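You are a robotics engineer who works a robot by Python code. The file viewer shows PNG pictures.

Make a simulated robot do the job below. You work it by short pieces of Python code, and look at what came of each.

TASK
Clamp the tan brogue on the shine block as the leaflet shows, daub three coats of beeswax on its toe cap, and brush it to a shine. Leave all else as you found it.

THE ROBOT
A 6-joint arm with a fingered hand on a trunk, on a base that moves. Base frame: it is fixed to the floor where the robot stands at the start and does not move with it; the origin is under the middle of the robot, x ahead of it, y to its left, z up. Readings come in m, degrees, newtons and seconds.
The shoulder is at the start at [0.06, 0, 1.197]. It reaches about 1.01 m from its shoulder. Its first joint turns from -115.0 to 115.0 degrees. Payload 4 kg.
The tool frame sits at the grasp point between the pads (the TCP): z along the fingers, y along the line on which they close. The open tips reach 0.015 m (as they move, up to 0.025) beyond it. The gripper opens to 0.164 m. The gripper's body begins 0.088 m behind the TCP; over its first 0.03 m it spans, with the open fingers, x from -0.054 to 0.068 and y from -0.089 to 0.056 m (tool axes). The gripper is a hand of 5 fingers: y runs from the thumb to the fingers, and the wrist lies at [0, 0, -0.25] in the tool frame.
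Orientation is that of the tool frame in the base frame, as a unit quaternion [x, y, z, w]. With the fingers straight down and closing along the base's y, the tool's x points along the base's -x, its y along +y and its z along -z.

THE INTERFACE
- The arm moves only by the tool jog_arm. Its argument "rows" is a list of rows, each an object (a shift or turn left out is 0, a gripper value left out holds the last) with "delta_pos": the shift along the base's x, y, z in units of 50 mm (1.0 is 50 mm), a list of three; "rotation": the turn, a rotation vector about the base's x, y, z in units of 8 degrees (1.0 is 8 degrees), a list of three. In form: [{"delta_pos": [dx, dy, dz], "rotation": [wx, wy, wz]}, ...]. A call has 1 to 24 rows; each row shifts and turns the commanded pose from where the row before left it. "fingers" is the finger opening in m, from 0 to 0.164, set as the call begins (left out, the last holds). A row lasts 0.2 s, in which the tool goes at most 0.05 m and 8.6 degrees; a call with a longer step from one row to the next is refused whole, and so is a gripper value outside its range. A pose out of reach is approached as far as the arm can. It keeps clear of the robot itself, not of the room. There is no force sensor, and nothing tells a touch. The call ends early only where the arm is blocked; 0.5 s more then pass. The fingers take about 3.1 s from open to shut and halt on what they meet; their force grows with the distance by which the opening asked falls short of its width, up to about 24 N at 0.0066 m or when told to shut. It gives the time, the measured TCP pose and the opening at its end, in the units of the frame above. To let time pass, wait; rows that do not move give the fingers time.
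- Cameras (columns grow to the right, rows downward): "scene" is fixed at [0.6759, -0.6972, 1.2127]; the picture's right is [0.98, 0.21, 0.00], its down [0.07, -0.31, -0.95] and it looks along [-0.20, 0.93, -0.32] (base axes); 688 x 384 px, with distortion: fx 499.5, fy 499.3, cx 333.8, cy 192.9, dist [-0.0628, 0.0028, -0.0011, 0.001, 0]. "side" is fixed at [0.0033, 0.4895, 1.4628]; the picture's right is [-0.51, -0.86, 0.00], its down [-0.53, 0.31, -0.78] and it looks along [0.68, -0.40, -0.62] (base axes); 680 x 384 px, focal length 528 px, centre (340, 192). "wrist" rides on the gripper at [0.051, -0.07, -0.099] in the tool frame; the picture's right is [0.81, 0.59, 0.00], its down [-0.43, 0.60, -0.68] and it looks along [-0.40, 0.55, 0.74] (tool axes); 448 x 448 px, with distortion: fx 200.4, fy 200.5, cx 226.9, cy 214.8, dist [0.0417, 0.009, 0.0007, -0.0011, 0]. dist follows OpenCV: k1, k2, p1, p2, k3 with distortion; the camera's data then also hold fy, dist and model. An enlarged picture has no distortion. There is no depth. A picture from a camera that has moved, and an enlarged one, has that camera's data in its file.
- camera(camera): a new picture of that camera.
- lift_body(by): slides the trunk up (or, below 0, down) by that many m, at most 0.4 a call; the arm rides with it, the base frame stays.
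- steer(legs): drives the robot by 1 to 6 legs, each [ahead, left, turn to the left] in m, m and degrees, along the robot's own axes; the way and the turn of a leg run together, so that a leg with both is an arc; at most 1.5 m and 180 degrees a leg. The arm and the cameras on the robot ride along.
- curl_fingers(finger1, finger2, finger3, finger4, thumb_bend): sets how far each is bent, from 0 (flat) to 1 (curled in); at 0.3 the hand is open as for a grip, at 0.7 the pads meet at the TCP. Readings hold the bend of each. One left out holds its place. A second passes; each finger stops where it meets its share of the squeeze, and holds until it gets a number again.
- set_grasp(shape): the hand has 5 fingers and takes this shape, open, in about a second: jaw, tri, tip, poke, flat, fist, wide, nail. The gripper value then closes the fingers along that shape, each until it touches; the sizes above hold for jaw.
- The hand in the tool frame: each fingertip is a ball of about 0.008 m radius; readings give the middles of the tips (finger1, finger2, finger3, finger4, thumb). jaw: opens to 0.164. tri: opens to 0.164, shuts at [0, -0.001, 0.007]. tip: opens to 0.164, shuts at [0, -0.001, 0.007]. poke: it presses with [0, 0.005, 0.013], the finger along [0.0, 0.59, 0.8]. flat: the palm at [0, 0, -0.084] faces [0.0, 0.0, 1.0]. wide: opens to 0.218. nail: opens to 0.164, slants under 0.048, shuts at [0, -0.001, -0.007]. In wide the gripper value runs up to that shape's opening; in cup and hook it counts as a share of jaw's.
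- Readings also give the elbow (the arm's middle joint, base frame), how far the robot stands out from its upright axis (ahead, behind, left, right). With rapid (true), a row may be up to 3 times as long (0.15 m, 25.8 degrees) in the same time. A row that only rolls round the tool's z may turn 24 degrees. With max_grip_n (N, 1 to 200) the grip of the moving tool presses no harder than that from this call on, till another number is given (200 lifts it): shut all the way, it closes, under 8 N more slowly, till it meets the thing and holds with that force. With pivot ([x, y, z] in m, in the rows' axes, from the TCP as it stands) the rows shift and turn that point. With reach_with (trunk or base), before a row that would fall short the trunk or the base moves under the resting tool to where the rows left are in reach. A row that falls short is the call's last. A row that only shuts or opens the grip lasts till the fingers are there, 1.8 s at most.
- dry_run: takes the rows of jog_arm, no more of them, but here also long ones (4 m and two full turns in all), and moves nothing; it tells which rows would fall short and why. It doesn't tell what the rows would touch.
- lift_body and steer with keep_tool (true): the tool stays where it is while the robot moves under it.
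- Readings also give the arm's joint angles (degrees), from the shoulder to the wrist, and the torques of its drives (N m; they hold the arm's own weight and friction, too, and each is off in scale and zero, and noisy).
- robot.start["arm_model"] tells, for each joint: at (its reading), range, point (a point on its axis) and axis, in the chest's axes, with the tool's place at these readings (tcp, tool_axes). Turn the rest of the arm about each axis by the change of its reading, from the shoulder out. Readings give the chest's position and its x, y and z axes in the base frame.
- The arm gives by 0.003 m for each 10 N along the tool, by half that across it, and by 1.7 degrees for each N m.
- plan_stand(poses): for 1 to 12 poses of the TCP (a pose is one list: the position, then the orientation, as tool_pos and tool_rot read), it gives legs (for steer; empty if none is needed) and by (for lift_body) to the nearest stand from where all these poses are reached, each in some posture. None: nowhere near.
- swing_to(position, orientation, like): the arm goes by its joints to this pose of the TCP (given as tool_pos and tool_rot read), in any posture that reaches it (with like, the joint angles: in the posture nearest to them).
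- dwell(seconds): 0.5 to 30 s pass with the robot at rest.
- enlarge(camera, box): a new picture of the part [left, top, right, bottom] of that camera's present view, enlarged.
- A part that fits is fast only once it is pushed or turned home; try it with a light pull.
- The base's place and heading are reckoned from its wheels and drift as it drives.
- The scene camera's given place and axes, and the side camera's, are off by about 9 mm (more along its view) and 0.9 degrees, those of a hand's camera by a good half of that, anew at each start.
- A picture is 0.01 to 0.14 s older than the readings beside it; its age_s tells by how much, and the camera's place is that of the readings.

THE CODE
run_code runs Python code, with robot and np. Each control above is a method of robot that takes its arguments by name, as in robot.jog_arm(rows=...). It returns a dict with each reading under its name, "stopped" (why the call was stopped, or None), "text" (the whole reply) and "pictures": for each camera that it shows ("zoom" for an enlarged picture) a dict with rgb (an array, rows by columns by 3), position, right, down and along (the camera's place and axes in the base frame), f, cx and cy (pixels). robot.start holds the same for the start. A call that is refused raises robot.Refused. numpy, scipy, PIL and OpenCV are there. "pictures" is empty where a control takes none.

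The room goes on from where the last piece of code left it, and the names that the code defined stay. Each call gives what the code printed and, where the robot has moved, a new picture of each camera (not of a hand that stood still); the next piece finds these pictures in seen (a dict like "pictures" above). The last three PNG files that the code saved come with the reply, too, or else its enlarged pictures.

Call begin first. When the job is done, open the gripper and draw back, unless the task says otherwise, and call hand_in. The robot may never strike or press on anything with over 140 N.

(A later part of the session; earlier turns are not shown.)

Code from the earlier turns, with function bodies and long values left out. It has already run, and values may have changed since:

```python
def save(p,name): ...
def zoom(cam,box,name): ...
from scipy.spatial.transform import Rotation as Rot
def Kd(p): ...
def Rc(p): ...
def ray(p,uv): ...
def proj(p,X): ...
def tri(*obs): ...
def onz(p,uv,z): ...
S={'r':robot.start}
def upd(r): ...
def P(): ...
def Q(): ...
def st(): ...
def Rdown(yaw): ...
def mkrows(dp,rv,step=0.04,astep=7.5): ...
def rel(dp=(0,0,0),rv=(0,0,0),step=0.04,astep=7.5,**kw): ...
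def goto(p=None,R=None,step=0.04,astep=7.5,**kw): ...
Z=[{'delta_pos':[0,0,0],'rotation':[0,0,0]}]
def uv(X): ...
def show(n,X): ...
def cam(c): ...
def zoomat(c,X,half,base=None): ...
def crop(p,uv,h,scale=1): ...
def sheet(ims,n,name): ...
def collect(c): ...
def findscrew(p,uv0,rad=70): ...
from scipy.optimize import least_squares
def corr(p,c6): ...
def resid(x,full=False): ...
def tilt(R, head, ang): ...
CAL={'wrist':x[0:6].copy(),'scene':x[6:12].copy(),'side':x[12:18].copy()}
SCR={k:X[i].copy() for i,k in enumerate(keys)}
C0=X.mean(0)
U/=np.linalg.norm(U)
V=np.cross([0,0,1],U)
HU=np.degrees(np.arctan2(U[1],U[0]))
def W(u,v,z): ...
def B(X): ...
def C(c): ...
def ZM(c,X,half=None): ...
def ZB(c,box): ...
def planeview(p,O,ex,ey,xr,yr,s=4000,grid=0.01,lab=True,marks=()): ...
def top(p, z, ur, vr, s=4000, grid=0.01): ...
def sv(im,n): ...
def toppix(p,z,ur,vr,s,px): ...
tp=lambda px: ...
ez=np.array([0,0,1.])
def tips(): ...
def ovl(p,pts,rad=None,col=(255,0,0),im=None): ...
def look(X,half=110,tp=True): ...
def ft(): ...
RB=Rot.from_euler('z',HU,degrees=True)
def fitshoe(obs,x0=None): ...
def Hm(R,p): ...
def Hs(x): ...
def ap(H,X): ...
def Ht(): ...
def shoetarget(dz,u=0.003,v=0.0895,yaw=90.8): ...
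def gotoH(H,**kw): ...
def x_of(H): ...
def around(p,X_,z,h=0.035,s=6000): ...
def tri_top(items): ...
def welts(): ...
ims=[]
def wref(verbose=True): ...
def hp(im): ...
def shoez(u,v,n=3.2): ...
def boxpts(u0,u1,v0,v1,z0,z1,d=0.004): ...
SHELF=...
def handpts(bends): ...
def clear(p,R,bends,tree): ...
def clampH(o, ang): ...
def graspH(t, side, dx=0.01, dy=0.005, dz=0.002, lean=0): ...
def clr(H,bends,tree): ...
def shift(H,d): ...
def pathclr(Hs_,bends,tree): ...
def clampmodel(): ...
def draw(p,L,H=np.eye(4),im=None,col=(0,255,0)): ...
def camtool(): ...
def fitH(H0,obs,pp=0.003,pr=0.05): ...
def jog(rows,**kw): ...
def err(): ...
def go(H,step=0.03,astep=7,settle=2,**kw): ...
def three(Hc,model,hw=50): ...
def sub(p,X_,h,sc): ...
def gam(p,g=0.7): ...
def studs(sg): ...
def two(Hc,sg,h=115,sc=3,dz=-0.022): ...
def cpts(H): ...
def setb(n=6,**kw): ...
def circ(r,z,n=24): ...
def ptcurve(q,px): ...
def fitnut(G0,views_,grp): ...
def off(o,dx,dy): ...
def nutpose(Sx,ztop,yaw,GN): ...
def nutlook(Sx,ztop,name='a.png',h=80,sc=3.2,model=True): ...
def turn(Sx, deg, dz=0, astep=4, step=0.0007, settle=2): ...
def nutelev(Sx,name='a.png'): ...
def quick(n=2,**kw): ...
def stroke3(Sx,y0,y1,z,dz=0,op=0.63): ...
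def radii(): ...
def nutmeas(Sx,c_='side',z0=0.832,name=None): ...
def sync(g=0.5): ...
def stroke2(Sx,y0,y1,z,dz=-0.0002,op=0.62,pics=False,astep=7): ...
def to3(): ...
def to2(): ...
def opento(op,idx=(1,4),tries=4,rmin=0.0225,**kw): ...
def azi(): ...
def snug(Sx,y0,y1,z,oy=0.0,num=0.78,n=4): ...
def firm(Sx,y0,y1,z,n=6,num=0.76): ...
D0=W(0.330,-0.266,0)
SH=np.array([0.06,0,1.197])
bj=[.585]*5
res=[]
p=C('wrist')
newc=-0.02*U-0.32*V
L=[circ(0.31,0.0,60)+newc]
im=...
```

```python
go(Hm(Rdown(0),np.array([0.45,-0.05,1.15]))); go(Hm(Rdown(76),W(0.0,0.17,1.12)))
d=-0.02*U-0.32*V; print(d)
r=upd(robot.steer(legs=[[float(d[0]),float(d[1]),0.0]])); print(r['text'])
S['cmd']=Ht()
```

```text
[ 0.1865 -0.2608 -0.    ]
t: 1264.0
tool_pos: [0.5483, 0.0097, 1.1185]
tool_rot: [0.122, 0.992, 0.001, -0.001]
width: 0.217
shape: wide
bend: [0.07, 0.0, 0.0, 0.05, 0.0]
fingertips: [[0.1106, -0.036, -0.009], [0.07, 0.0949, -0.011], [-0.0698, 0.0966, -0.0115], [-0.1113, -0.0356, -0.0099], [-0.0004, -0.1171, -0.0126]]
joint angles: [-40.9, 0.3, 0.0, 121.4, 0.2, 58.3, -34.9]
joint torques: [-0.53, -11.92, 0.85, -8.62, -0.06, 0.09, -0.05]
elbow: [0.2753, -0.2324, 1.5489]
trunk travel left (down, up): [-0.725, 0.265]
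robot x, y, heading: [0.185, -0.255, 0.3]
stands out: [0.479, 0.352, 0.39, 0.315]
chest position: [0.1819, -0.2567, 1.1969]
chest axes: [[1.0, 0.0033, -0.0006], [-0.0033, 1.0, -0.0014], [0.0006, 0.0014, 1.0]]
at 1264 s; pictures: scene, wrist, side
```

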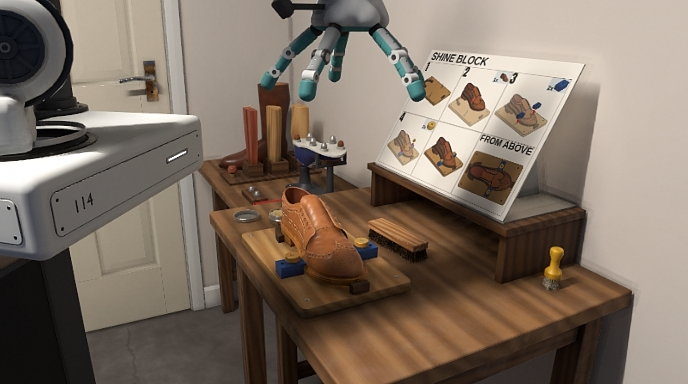

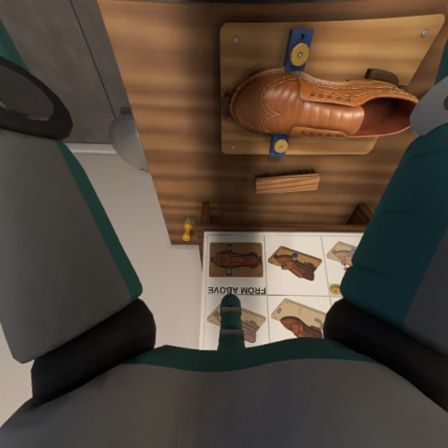

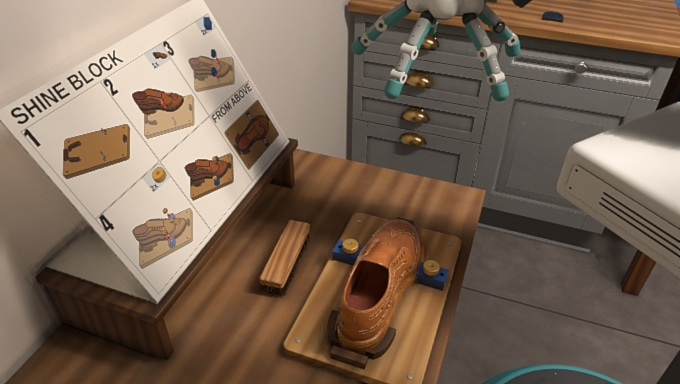

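```python
obs=[]
for k_,(pos,R) in enumerate([(W(0.02,-0.02,1.05),Rdown(76)),(W(0.03,0.03,1.03),Rdown(50)),(W(0.0,-0.04,1.08),Rdown(100))]):
    go(Hm(R,pos)); sync(); b=C('wrist')
    for k,X_ in SCR.items():
        z=zoomat('wrist',X_,37,b)
        if z is None: continue
        z=corr(z,CAL['wrist']); q=findscrew(z,proj(z,X_)[0],60)
        if q is not None: obs.append((k_,z,X_,q))
def odo(x): R=Rot.from_euler('z',x[3]); return Hm(R,C0+x[:3]-R.apply(C0))   # true = odo * reported
def f(x):
    Ti=np.linalg.inv(odo(x)); N=x[4:].reshape(-1,6)
    return np.r_[np.concatenate([proj(corr(z,N[k_]),ap(Ti,X_))[0]-q for k_,z,X_,q in obs])/0.5,(N[:,:3]/0.0006).ravel(),(N[:,3:]/0.002).ravel()]
s=least_squares(f,np.zeros(22),x_scale=0.001); print(len(obs),s.x[:4],np.degrees(s.x[3]),np.abs(s.fun).max()); XO=s.x[:4].copy()
```

```text
8 [ 0.006  -0.0032  0.0001 -0.003 ] -0.17450460033141071 0.7250870781390184
at 1269 s; pictures: scene, wrist, side, 1835_zoom.png, 1836_zoom.png, 1837_zoom.png
```

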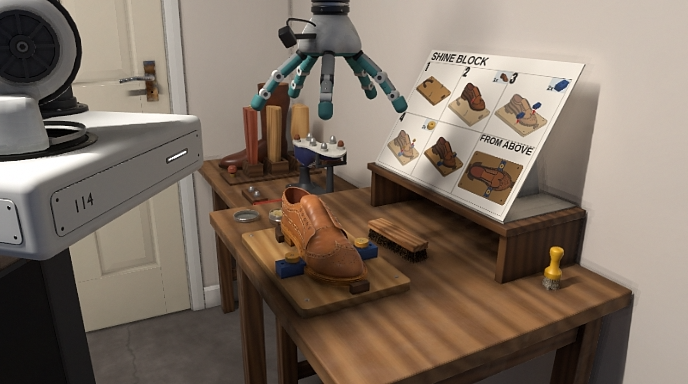

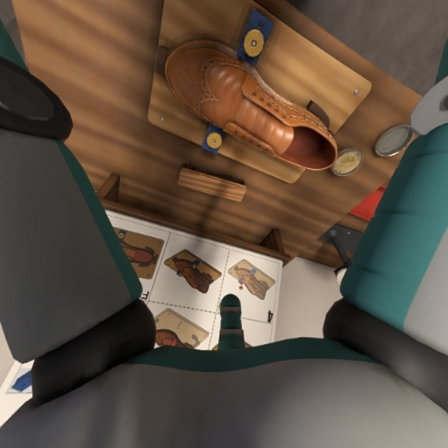

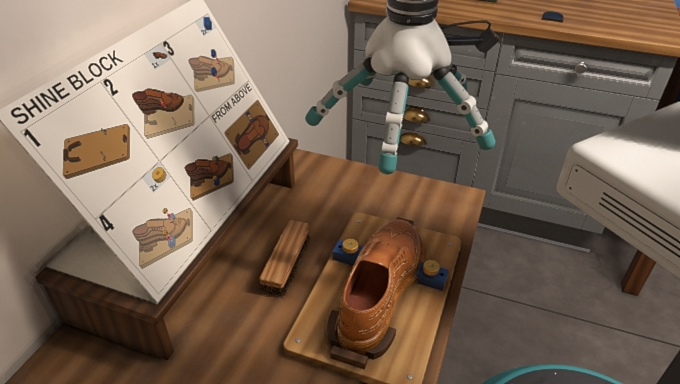

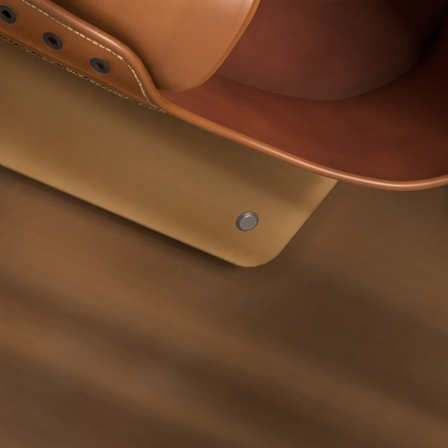

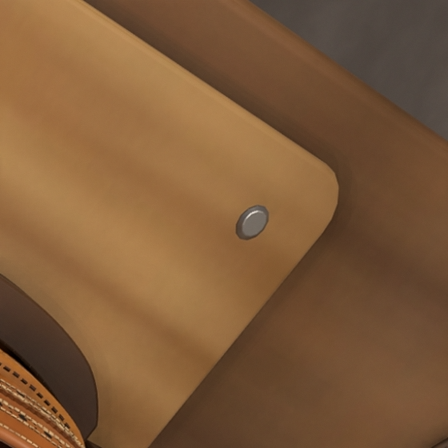

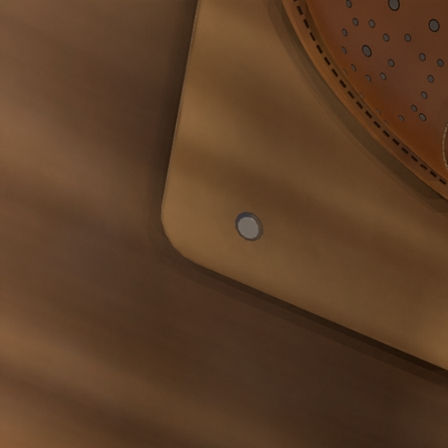

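```python
S['odo']=odo(XO); S['cmd']=S['odo']@S['cmd']
def P(): return ap(S['odo'],np.array(S['r']['tool_pos'],float))
def Q(): return Rot.from_matrix(S['odo'][:3,:3])*Rot.from_quat(S['r']['tool_rot'])
def fixw(c,p):
    if c!='wrist': return p
    q=dict(p); q['position']=ap(S['odo'],np.array(p['position']))
    for k in('right','down','along'): q[k]=S['odo'][:3,:3]@np.array(p[k])
    return q
def cam(c): return fixw(c,robot.camera(camera=c)['pictures'][c])
def enl(c,box): return fixw(c,robot.enlarge(camera=c,box=box)['pictures']['zoom'])
def zoomat(c,X,half,base=None):
    base=base or cam(c)
    u,v=proj(base,X)[0]; H,W_=base['rgb'].shape[:2]; hx=half; hy=half*H/W_
    if not(0<=u<W_ and 0<=v<H): return None
    u=min(max(u,hx),W_-hx); v=min(max(v,hy),H-hy)
    return enl(c,[int(round(u-hx)),int(round(v-hy)),int(round(u+hx)),int(round(v+hy))])
def ZB(c,box): return corr(enl(c,box),CAL[c])
def torep(rows):
    Ri=S['odo'][:3,:3].T
    return [{'delta_pos':list(map(float,Ri@np.array(q['delta_pos'],float))),'rotation':list(map(float,Ri@np.array(q['rotation'],float)))} for q in rows]
def jog(rows,**kw):
    r=None
    for i in range(0,len(rows),24):
        part=rows[i:i+24]
        r=upd(robot.jog_arm(rows=torep(part),**kw))
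        H=S['cmd']
        for q in part:
            H=Hm(Rot.from_rotvec(np.radians(8*np.array(q['rotation'])))*Rot.from_matrix(H[:3,:3]),H[:3,3]+0.05*np.array(q['delta_pos']))
        S['cmd']=H
        if r.get('stopped'): S['cmd']=Ht(); print(r['text']); break
    return r
def dry(path):
    rows=[]
    for A_,B_ in zip(path[:-1],path[1:]): rows+=mkrows(B_[:3,3]-A_[:3,3],Rot.from_matrix(B_[:3,:3]@A_[:3,:3].T).as_rotvec(),0.15,30)
    print(robot.dry_run(rows=torep(rows))['text'])
print(err()); wref()
path=[S['cmd'],Hm(Rdown(HU+45),W(0.1,-0.28,1.06)),Hm(Rdown(HU+45),W(0.24,-0.35,1.0))]
print(pathclr(path,[0]*5,SHELF)); dry(path)
for H in path[1:]: go(H); sync(0.4)
wd2=ZM('wrist',D0+0.82*ez,45); print(B(wd2['position'])); sv(wd2['rgb'],'a.png')
sd1=ZM('scene',D0+0.82*ez); sv(sd1['rgb'],'b.png')
```

```text
(array([-0.1605, -0.3974,  0.    ]), array([-0.0473,  0.0323, -0.065 ]))
wref 3 [-0.     -0.0001 -0.0006 -0.0014  0.0001  0.0016] 0.31
[120.  49.]
every row is in reach
fingertips at the last pose, as now bent (base frame): [[0.761, -0.006, 1.01], [0.815, 0.121, 1.012], [0.953, 0.108, 1.012], [0.982, -0.027, 1.011], [0.864, -0.097, 1.013]]
[ 0.1562 -0.3655  1.1006]
at 1274 s; pictures: scene, wrist, side, a.png, b.png
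```

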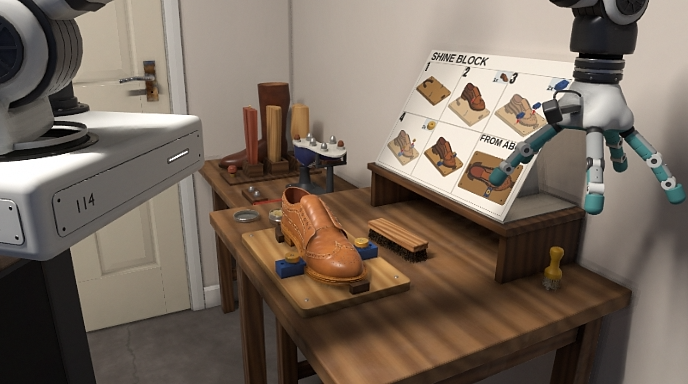

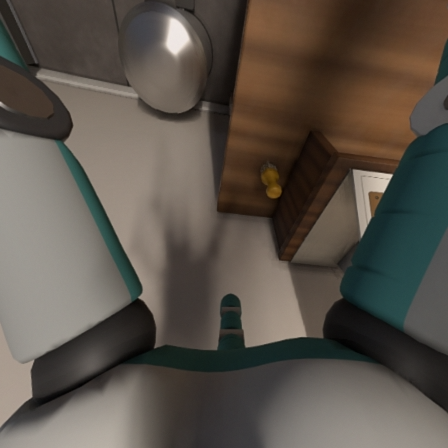

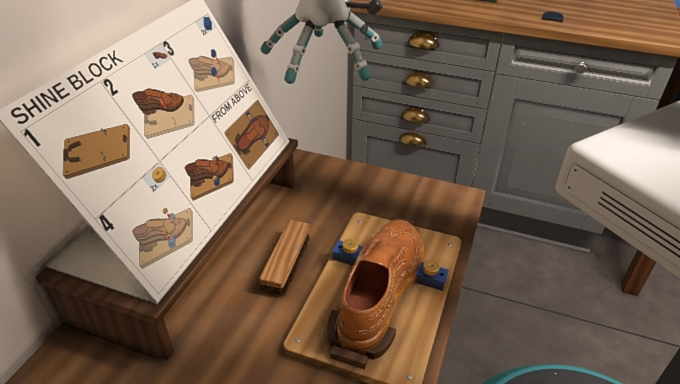

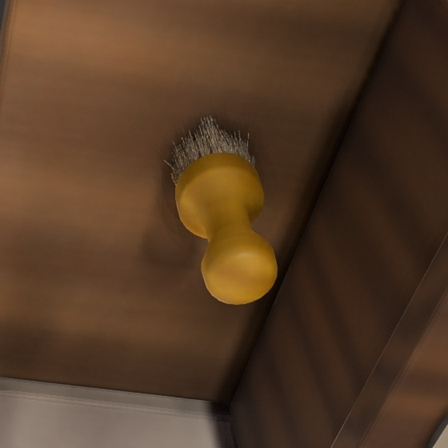

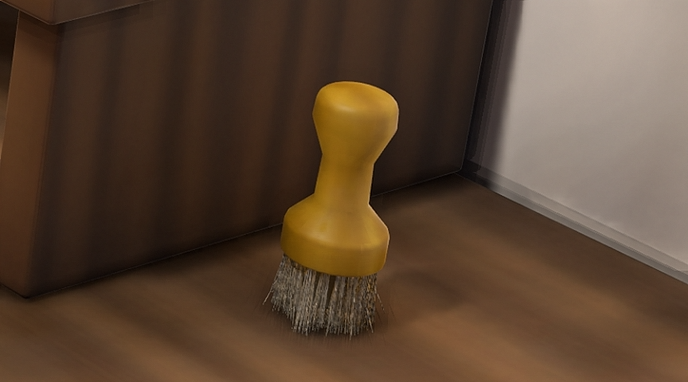

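```python
Xk,e=tri((wd2,(239.5,266)),(sd1,(356,111))); print(B(Xk),e)
Xh,e=tri((wd2,(219.5,196)),(sd1,(335,239))); print(B(Xh),e)
def boxl(u0,u1,v0,v1,z0,z1):
    L=[np.array([W(u0,v0,z),W(u1,v0,z),W(u1,v1,z),W(u0,v1,z),W(u0,v0,z)]) for z in(z0,z1)]
    return L+[np.array([W(u,v,z0),W(u,v,z1)]) for u in(u0,u1) for v in(v0,v1)]
L=boxl(0.241,0.445,-0.236,-0.15,0.875,0.89)+boxl(0.252,0.445,-0.228,-0.212,0.779,0.875)
w=ZB('wrist',[200,110,380,290]); sv(draw(gam(w),L),'a.png'); a=ZB('scene',[460,190,640,300]); sv(draw(gam(a),L),'b.png')
```

```text
[ 0.329  -0.2662  0.8458] [0.0006, 0.0006]
[ 0.3307 -0.2652  0.8027] [0.0006, 0.0006]
at 1274 s; pictures: a.png, b.png
```

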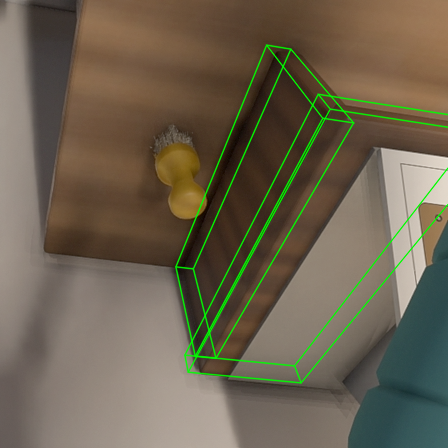

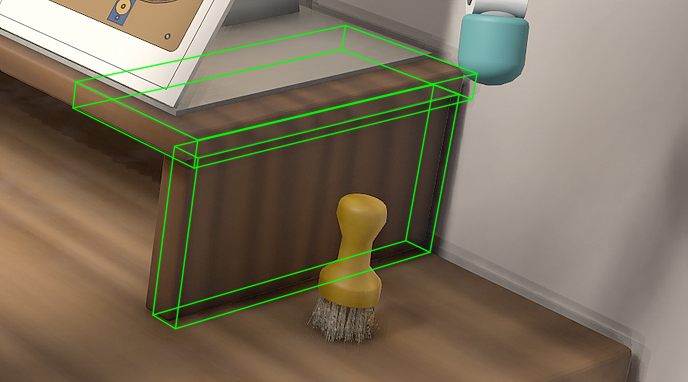

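```python
D0=W(0.3297,-0.2658,0); SH=np.array([0.19+0.06,-0.26,1.197])
def wallclr(H,bends): 
    R=Rot.from_matrix(H[:3,:3]); return round(min(0.448-((H[:3,3]+R.apply(q)-C0)@U).max()-r_ for q,r_ in handpts(bends))*1000)
bd=[.87,.6,.6,1,.6]
for hd,t,yaw in [(-130,30,-168),(-130,30,-160),(-125,35,-165),(-135,35,-160),(-115,28,-165),(-140,40,-156)]:
    R=tilt(Rdown(HU+yaw),HU+hd+180,t); H=Hm(R,D0+0.846*ez-R.apply([0,0.002,0.009]))
    print(hd,t,yaw,clr(H,bd,SHELF),wallclr(H,bd),np.linalg.norm(H[:3,3]-R.apply([0,0,0.25])-SH).round(3))
RD=tilt(Rdown(HU-160),HU-135+180,33); HD=Hm(RD,D0+0.846*ez-RD.apply([0,0.002,0.009])); zD=RD.apply([0,0,1])
path=[S['cmd'],Hm(Rdown(HU+45),W(0.12,-0.33,1.03)),Hm(Rdown(HU-60),W(0.12,-0.33,1.03)),Hm(Rdown(HU-150),W(0.15,-0.33,1.0)),shift(HD,-0.11*zD),shift(HD,-0.035*zD),HD]
print(pathclr(path,bd,SHELF),[wallclr(H,bd) for H in path]); dry(path)
```

```text
-130 30 -168 [ 20.  46.  10.  10.  18.  42. 100. 104.] 46 0.711
-130 30 -160 [ 20.  48.  17.   8.  13.  42.  97. 104.] 43 0.711
-125 35 -165 [ 23.  46.  15.  14.  18.  53. 104. 121.] 45 0.718
-135 35 -160 [ 21.  48.  18.   9.  14.  46.  99. 114.] 55 0.695
-115 28 -165 [ 22.  47.  13.  12.  17.  48.  99. 104.] 28 0.744
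-140 40 -156 [ 22.  48.  19.   8.  13.  44.  98. 122.] 69 0.677
[103. 171. 134.  67.  23.   8.] [142, 261, 265, 180, 95, 66, 52]
every row is in reach
fingertips at the last pose, as now bent (base frame): [[1.005, 0.109, 0.854], [0.905, 0.033, 0.8], [0.784, 0.094, 0.831], [0.813, 0.207, 0.906], [0.949, 0.215, 0.922]]
at 1274 s; pictures: scene, wrist, side
```

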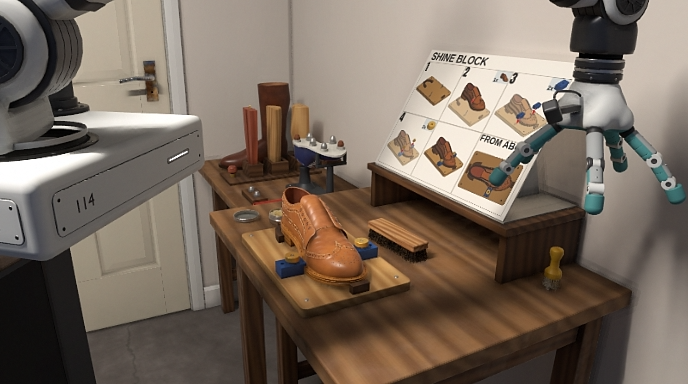

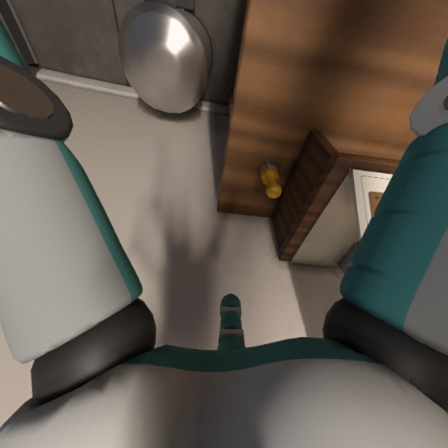

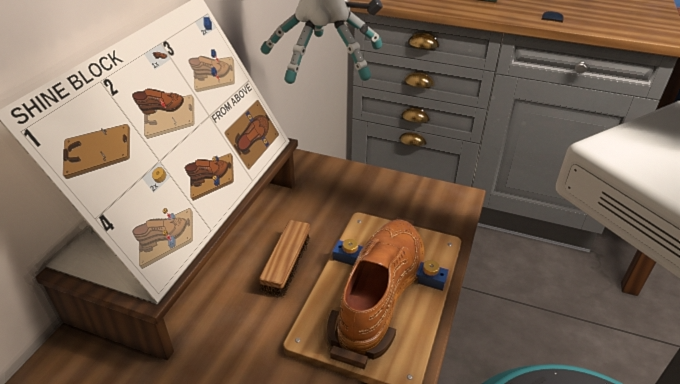

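```python
go(Hm(Rdown(HU+45),W(0.12,-0.33,1.03))); upd(robot.set_grasp(shape='tri')); upd(robot.dwell(seconds=1))
setb(finger1=0.3,finger2=0.45,finger3=0.45,thumb_bend=0.45,finger4=0.7); setb(10,finger4=1.0); setb(finger4=1.0); setb(10,finger1=0.87); setb(10,finger1=0.87); setb(finger2=0.59,finger3=0.59,thumb_bend=0.59); ft()
jog(Z,max_grip_n=10)
RD=tilt(Rdown(HU-163),HU-125+180,33); HD=Hm(RD,D0+0.8445*ez-RD.apply([0,0.002,0.009])); zD=RD.apply([0,0,1])
path=[S['cmd'],Hm(Rdown(HU-60),W(0.12,-0.33,1.03)),Hm(Rdown(HU-150),W(0.15,-0.33,1.0)),shift(HD,-0.11*zD),shift(HD,-0.035*zD),HD]
print(pathclr(path,bd,SHELF),[wallclr(H,bd) for H in path])
for H in path[1:4]: go(H); sync(0.4)
go(path[4],0.012); sync(0.4); st()
prof=np.array([[0,0.076],[0.009,0.075],[0.0117,0.071],[0.0117,0.064],[0.0072,0.053],[0.0072,0.040],[0.015,0.032],[0.015,0.021],[0.015,0.0]])
DM=[circ(r_,z) for r_,z in prof[1:]]
HD0=Hm(RB,D0+0.779*ez)
a=ZM('scene',D0+0.86*ez,70); sv(ovl(a,tips(),0.008,im=draw(a,DM,HD0)),'a.png')
w=ZM('wrist',D0+0.83*ez,60); sv(draw(gam(w),DM,HD0),'b.png')
```

```text
w 0.0302 bend [0.85, 0.59, 0.59, 1.0, 0.59]
[[-0.013   0.0039 -0.0192]
 [ 0.0181  0.0254  0.0069]
 [-0.0182  0.0257  0.0074]
 [ 0.0196  0.007  -0.0463]
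 [ 0.0007 -0.0307  0.0073]]
[171. 134.  73.  25.  12.] [261, 265, 180, 77, 53, 42]
t 1307.9 pos [0.8953, 0.1175, 0.8822] rot [0.918, -0.277, -0.101, -0.266] w 0.0302 j [-19.7, 69.1, 0.0, 54.6, 40.6, 53.8, 119.5] bend [0.85, 0.59, 0.59, 1.0, 0.59]
at 1308 s; pictures: scene, wrist, side, a.png, b.png
```

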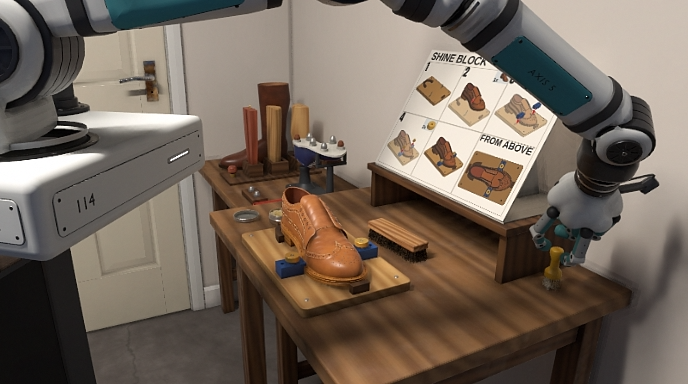

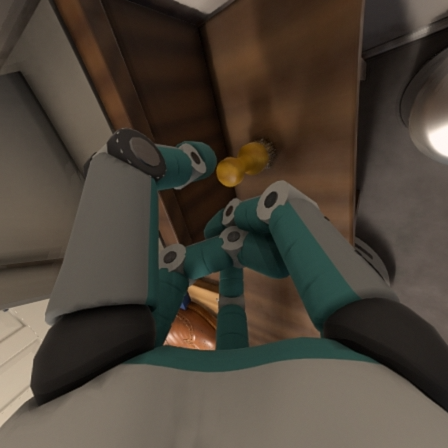

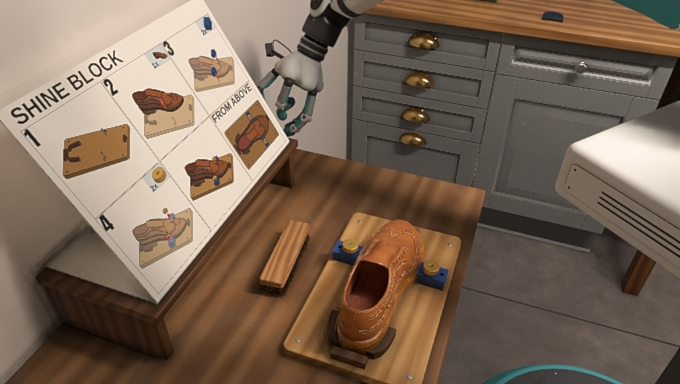

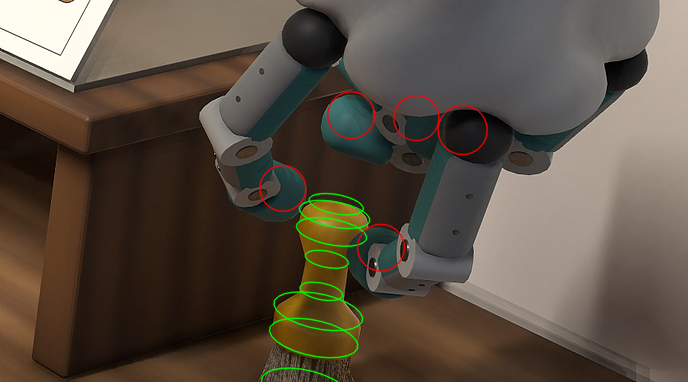

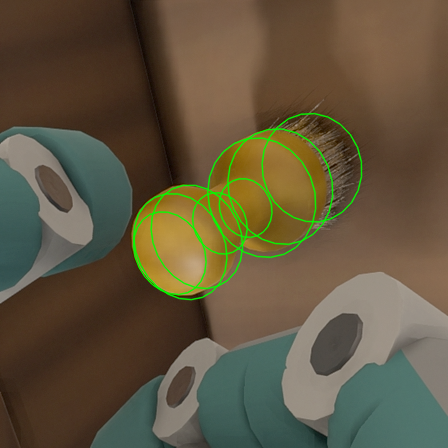

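```python
HD=shift(HD,-0.001*ez); go(HD,0.005); print(err())
setb(finger2=0.63,finger3=0.63,thumb_bend=0.63); ft()
w=ZM('wrist',D0+0.83*ez,60); im0=draw(gam(w),DM,HD0)
setb(finger2=0.72,finger3=0.72,thumb_bend=0.72); ft()
a=ZM('scene',D0+0.83*ez,60); sv(draw(a,DM,HD0),'a.png')
w=ZM('wrist',D0+0.83*ez,60); sheet([im0,draw(gam(w),DM,HD0)],2,'b.png')
```

```text
(array([ 1.2902,  0.063 , -0.514 ]), array([-0.1375, -0.0952, -0.0729]))
w 0.0238 bend [0.85, 0.63, 0.63, 1.0, 0.63]
[[-0.013   0.0039 -0.0192]
 [ 0.0127  0.0182  0.007 ]
 [-0.0126  0.0181  0.007 ]
 [ 0.0196  0.007  -0.0463]
 [-0.0003 -0.0222  0.0061]]
w 0.0115 bend [0.86, 0.64, 0.63, 1.0, 0.76]
[[-0.013   0.0039 -0.0192]
 [ 0.0117  0.0144  0.0086]
 [-0.0128  0.0165  0.0093]
 [ 0.0196  0.007  -0.0463]
 [ 0.0003 -0.0021  0.0029]]
at 1317 s; pictures: scene, wrist, side, a.png, b.png
```

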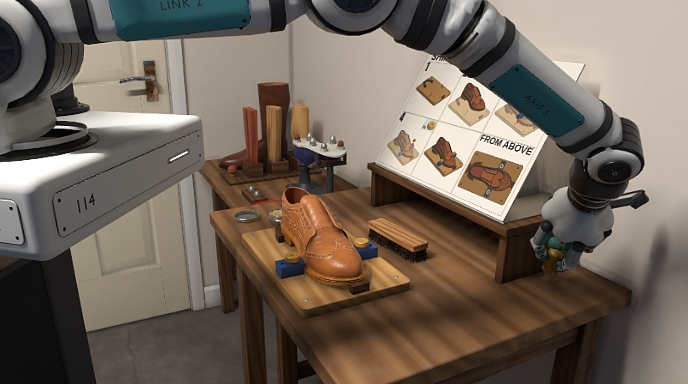

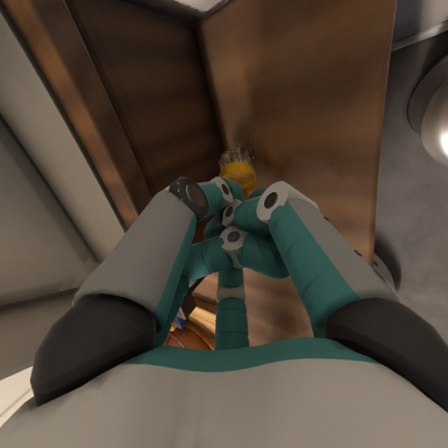

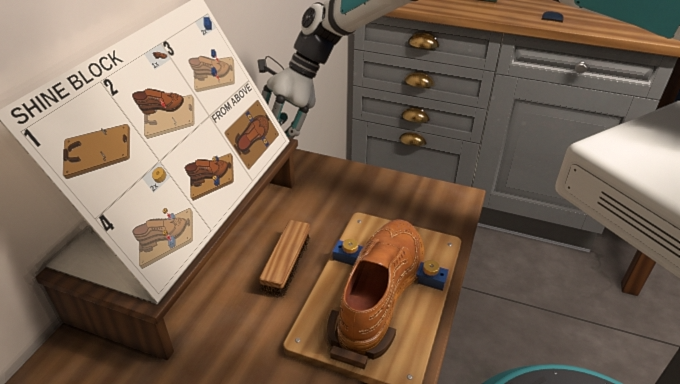

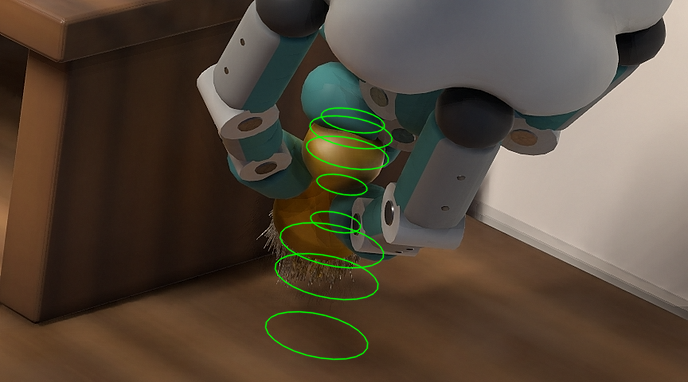

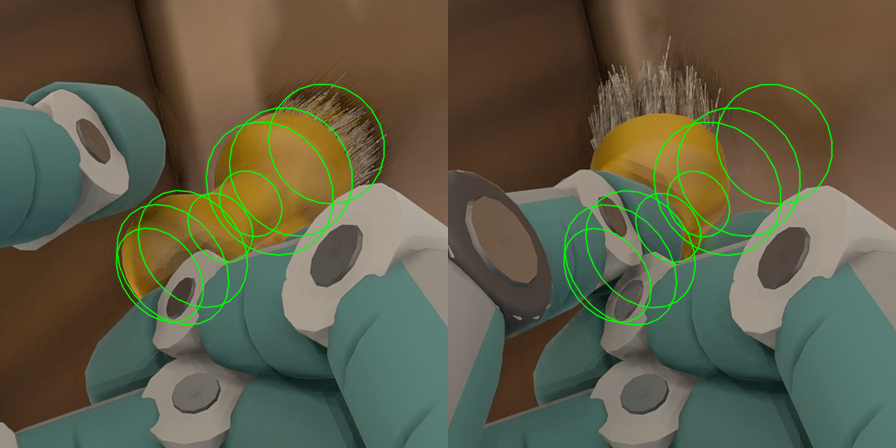

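```python
upd(robot.dwell(seconds=1)); ft()
a=gam(sub(ZM('scene',D0+0.83*ez),D0+0.83*ez,150,2.2),0.6); w=gam(ZM('wrist',D0+0.83*ez,50),0.6)
sv(a['rgb'],'a.png'); sv(w['rgb'],'b.png'); print(np.array([B(t) for t in tips()]))
```

```text
w 0.0114 bend [0.86, 0.64, 0.63, 1.0, 0.77]
[[-0.013   0.0039 -0.0192]
 [ 0.0117  0.0144  0.0086]
 [-0.0128  0.0165  0.0093]
 [ 0.0196  0.007  -0.0463]
 [-0.0002 -0.0015  0.0032]]
[[ 0.316  -0.2674  0.8702]
 [ 0.3241 -0.2786  0.8341]
 [ 0.3139 -0.2572  0.8408]
 [ 0.3162 -0.3085  0.8807]
 [ 0.3323 -0.2676  0.8494]]
at 1318 s; pictures: scene, wrist, side, a.png, b.png
```

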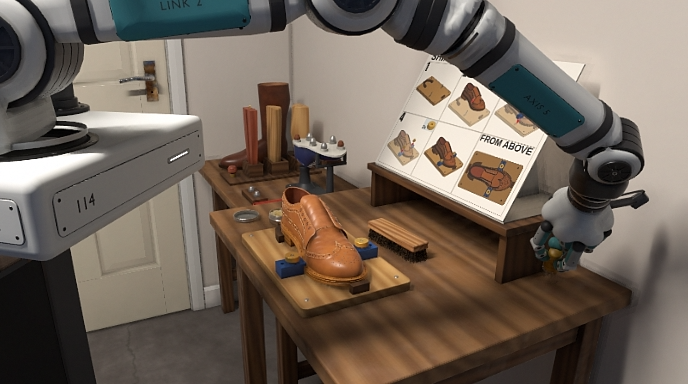

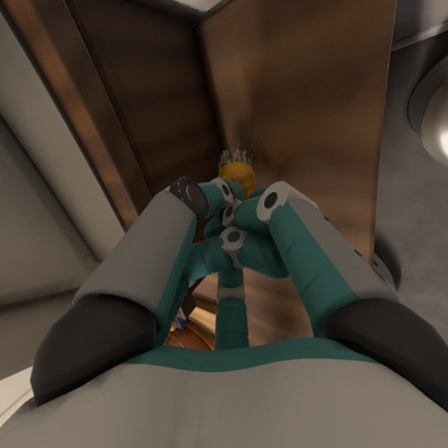

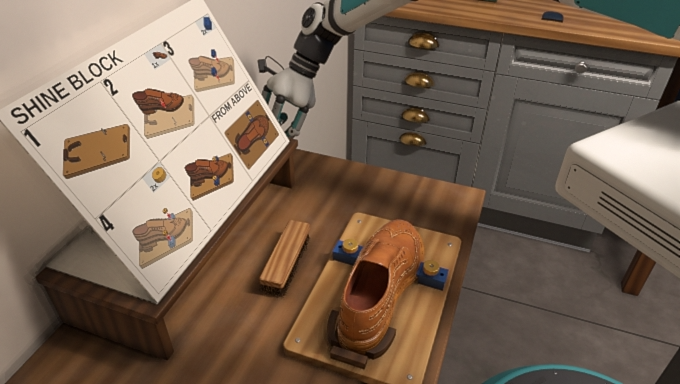

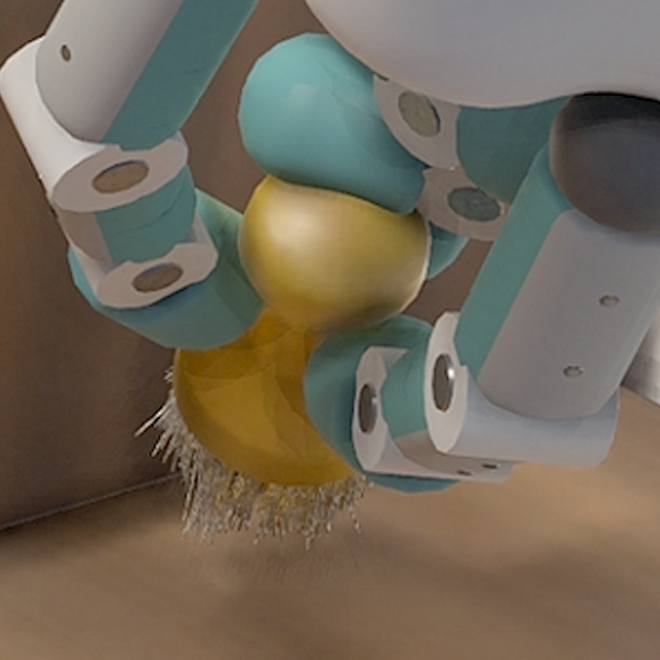

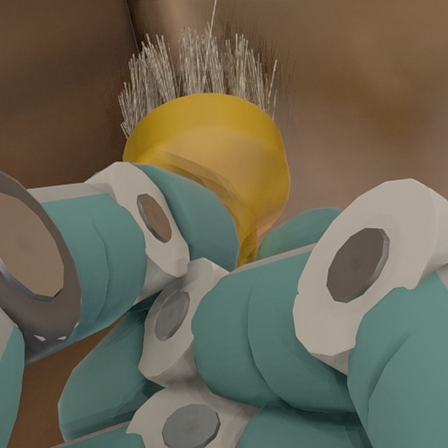

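```python
Xh,e=tri((a,(272,395)),(w,(207,168))); print('head',B(Xh),e, Q().inv().apply(Xh-P()))
go(shift(S['cmd'],-0.03*zD),0.004); ft()
go(shift(S['cmd'],-0.04*zD-0.06*U+0.01*V),0.008); sync(0.4)
go(Hm(RD,W(0.12,-0.27,0.90)),0.012); sync(0.4); ft()
X_=P()+0.02*zD
a=gam(sub(ZM('scene',X_),X_,180,1.8),0.7); b=gam(sub(ZM('side',X_),X_,150,2.2),0.7); w=gam(ZM('wrist',X_,50),0.7)
sv(a['rgb'],'a.png'); sv(b['rgb'],'b.png'); sv(w['rgb'],'c.png')
```

```text
head [ 0.3347 -0.2548  0.8141] [0.0002, 0.0002] [0.0013 0.0091 0.0392]
w 0.0114 bend [0.86, 0.64, 0.63, 1.0, 0.77]
[[-0.013   0.0039 -0.0192]
 [ 0.0117  0.0144  0.0086]
 [-0.0128  0.0165  0.0093]
 [ 0.0196  0.007  -0.0463]
 [-0.0002 -0.0015  0.0032]]
w 0.0114 bend [0.86, 0.64, 0.63, 1.0, 0.77]
[[-0.013   0.0039 -0.0192]
 [ 0.0117  0.0144  0.0086]
 [-0.0128  0.0165  0.0093]
 [ 0.0196  0.007  -0.0463]
 [-0.0002 -0.0015  0.0032]]
at 1326 s; pictures: scene, wrist, side, a.png, b.png, c.png
```

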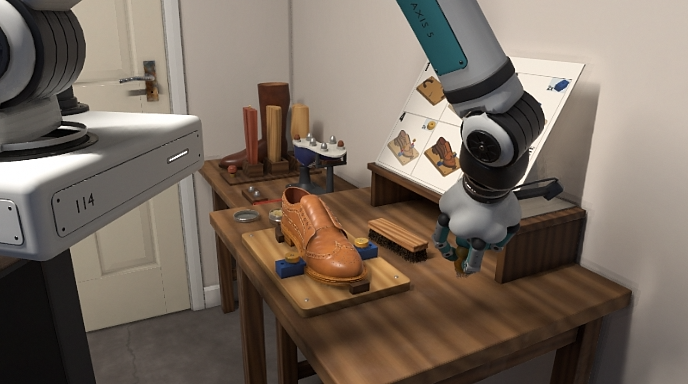

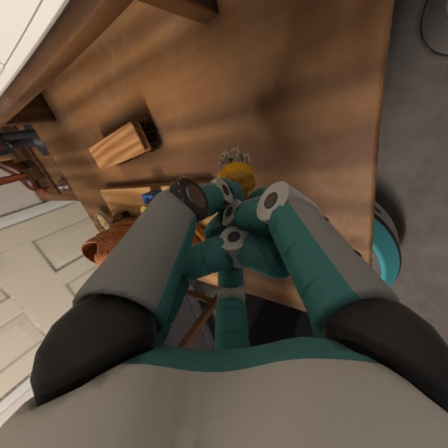

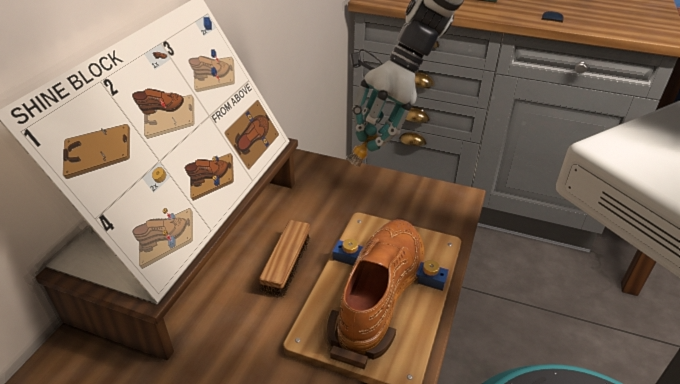

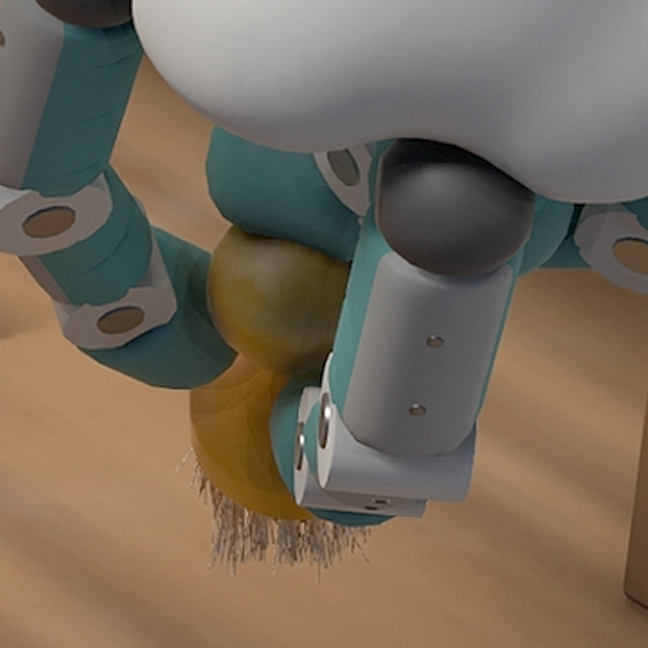

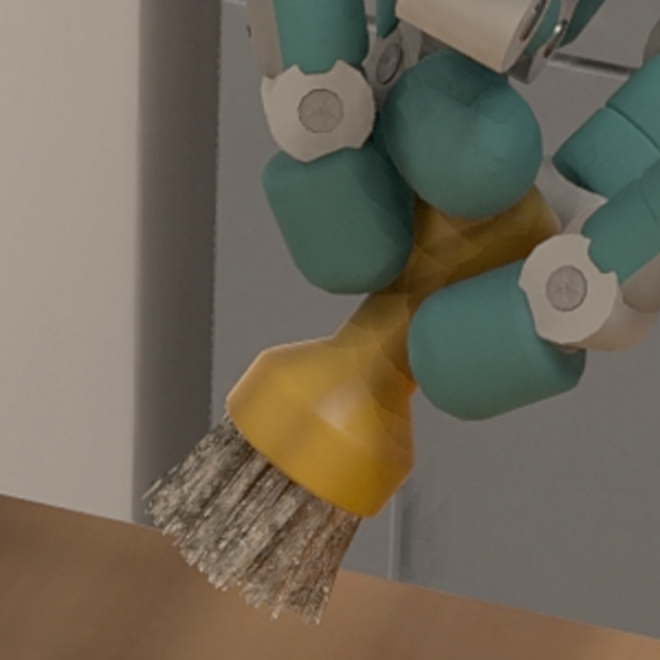

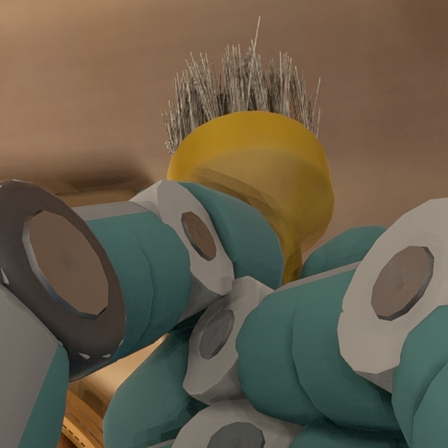

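```python
go(Hm(Rdown(HU-160),W(0.11,-0.26,0.90)),0.01,3); sync(0.4)
DV=[]
for yaw in (-160,-90):
    go(Hm(Rdown(HU+yaw),W(0.11,-0.26,0.90)),0.01,5,3); sync(0.4)
    X_=P()-0.025*ez
    DV+=[(gam(sub(ZM('scene',X_),X_,180,1.4),0.7),S['cmd'].copy()),(gam(sub(ZM('side',X_),X_,126,2.0),0.7),S['cmd'].copy())]
sheet([p['rgb'] for p,_ in DV],2,'a.png'); ft()
```

```text
w 0.0114 bend [0.86, 0.64, 0.63, 1.0, 0.77]
[[-0.013   0.0039 -0.0192]
 [ 0.0117  0.0144  0.0086]
 [-0.0128  0.0165  0.0093]
 [ 0.0196  0.007  -0.0463]
 [-0.0002 -0.0015  0.0032]]
at 1333 s; pictures: scene, wrist, side, a.png
```

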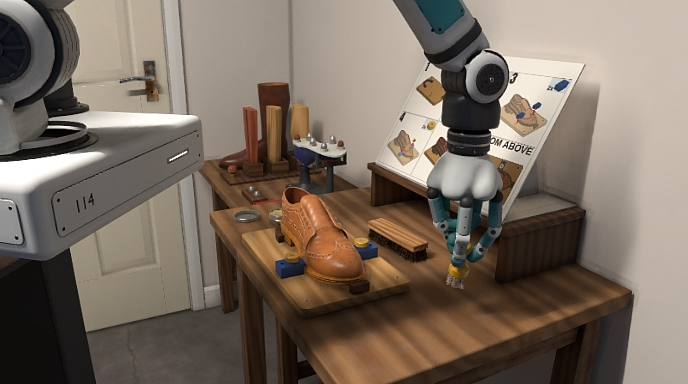

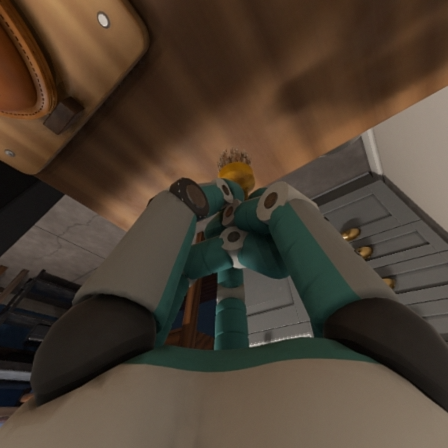

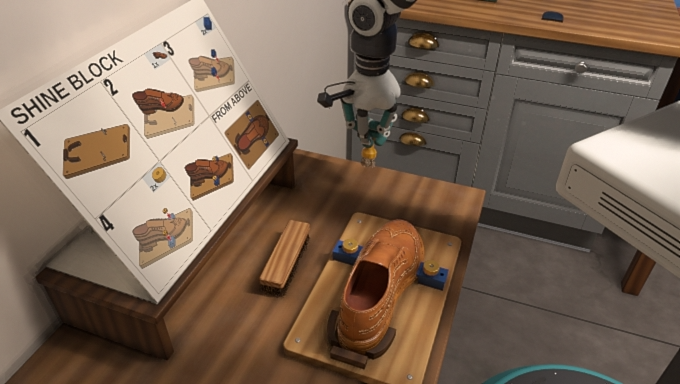

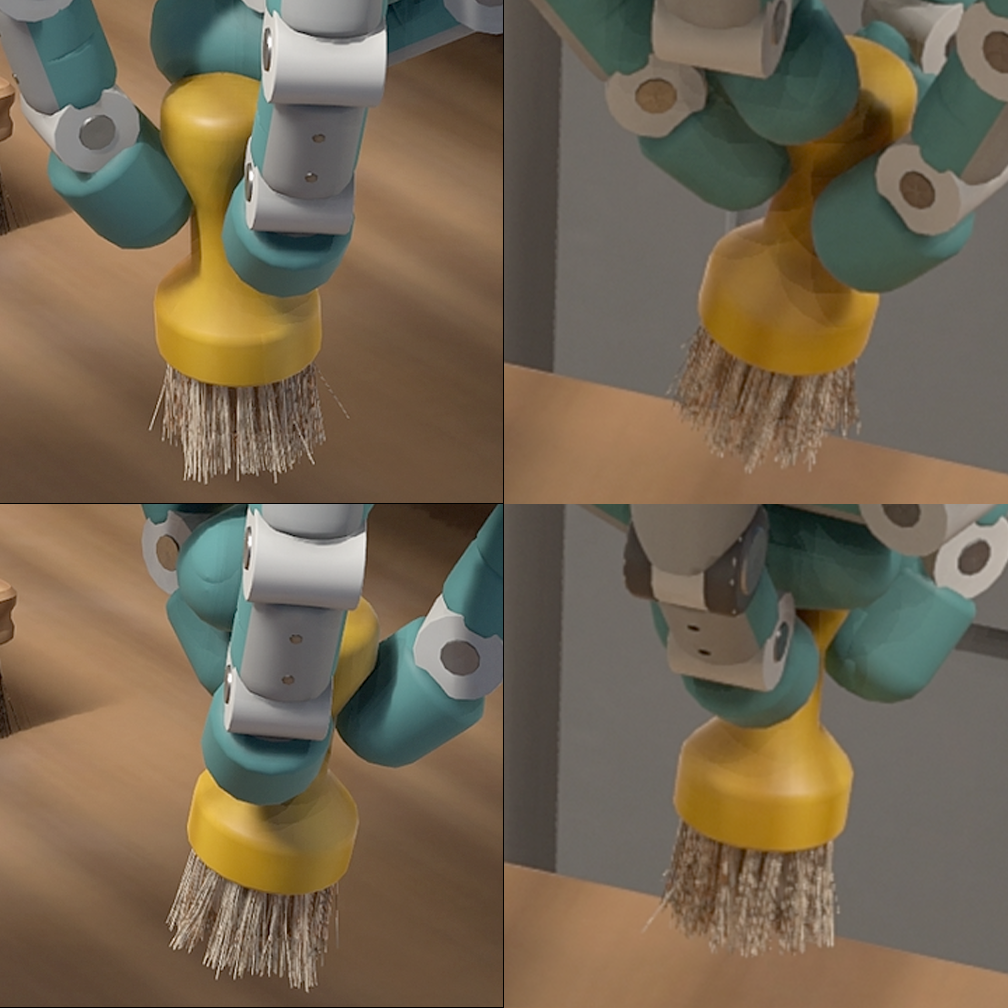

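```python
import inspect
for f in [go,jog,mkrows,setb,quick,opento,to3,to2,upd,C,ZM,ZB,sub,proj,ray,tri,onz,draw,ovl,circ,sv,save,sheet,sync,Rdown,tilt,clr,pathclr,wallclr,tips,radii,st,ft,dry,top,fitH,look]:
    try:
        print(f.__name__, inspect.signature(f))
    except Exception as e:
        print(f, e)
print(prof)
print(type(DM), len(DM))
print(HD0)
print(S.keys())
st()
```

```text
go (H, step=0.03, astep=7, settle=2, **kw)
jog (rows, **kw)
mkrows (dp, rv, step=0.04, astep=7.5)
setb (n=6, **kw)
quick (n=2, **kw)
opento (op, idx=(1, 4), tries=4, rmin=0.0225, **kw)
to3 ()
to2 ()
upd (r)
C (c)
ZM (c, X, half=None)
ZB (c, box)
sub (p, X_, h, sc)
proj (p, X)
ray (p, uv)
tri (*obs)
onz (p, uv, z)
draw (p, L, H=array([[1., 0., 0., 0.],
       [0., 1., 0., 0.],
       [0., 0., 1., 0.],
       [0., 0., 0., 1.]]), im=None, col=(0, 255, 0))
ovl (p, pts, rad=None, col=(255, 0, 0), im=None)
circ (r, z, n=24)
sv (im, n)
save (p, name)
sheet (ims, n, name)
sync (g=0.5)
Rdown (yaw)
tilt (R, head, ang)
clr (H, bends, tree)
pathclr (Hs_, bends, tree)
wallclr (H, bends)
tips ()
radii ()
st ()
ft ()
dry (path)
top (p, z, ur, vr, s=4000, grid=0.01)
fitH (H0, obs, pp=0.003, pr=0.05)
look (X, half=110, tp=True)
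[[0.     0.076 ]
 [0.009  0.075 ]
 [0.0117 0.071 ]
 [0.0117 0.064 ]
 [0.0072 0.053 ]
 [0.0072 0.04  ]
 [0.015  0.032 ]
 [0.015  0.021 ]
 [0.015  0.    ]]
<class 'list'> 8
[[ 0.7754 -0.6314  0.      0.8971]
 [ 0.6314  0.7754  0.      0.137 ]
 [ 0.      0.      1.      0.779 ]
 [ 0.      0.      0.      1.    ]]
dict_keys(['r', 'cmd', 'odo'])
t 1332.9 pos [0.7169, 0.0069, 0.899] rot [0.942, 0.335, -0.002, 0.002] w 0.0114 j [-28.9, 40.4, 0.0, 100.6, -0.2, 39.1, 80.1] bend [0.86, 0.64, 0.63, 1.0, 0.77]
at 1333 s; pictures: none, as the robot has not moved
```

```python
print(len(DV), [d[0]['rgb'].shape for d in DV])
from scipy.spatial.transform import Rotation as Rot
def dH(head, ax):
    # pose of dauber in tool frame: ax = direction from bristles to knob
    ax=np.array(ax,float); ax/=np.linalg.norm(ax)
    x=np.cross([0,1,0],ax); x/=np.linalg.norm(x); y=np.cross(ax,x)
    R=np.c_[x,y,ax]
    return Hm(R,np.array(head)-0.0265*ax)
Hd=dH([0.0013,0.009,0.039],[0,0.26,-0.966])
ims=[]
for p,Hc in DV:
    ims.append(draw(p,DM,Hc@Hd))
sheet(ims,2,'a.png')
sheet([gam(p,0.7)['rgb'] if isinstance(gam(p,0.7),dict) else gam(p,0.7) for p,_ in DV],2,'b.png')
```

```text
4 [(503, 503, 3), (504, 504, 3), (503, 503, 3), (504, 504, 3)]
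Traceback (most recent call last):
  File "code124", line 10, in <module>
    Hd=dH([0.0013,0.009,0.039],[0,0.26,-0.966])
  File "code124", line 9, in dH
    return Hm(R,np.array(head)-0.0265*ax)
  File "code24", line 2, in Hm
    def Hm(R,p): M=np.eye(4); M[:3,:3]=R.as_matrix(); M[:3,3]=p; return M
                                       ^^^^^^^^^^^
AttributeError: 'numpy.ndarray' object has no attribute 'as_matrix'
at 1333 s; pictures: none, as the robot has not moved
```

```python
def dH(head, ax):
    ax=np.array(ax,float); ax/=np.linalg.norm(ax)
    x=np.cross([0,1,0],ax); x/=np.linalg.norm(x); y=np.cross(ax,x)
    R=np.c_[x,y,ax]
    return Hm(Rot.from_matrix(R),np.array(head)-0.0265*ax)
Hd=dH([0.0013,0.009,0.039],[0,0.26,-0.966])
ims=[]
for p,Hc in DV:
    ims.append(draw(p,DM,Hc@Hd))
sheet(ims,2,'a.png')
g=gam(DV[0][0],0.7); print(type(g))
sheet([(255*(p['rgb']/255.)**0.7).astype(np.uint8) for p,_ in DV],2,'b.png')
```

```text
<class 'dict'>
at 1333 s; pictures: a.png, b.png
```

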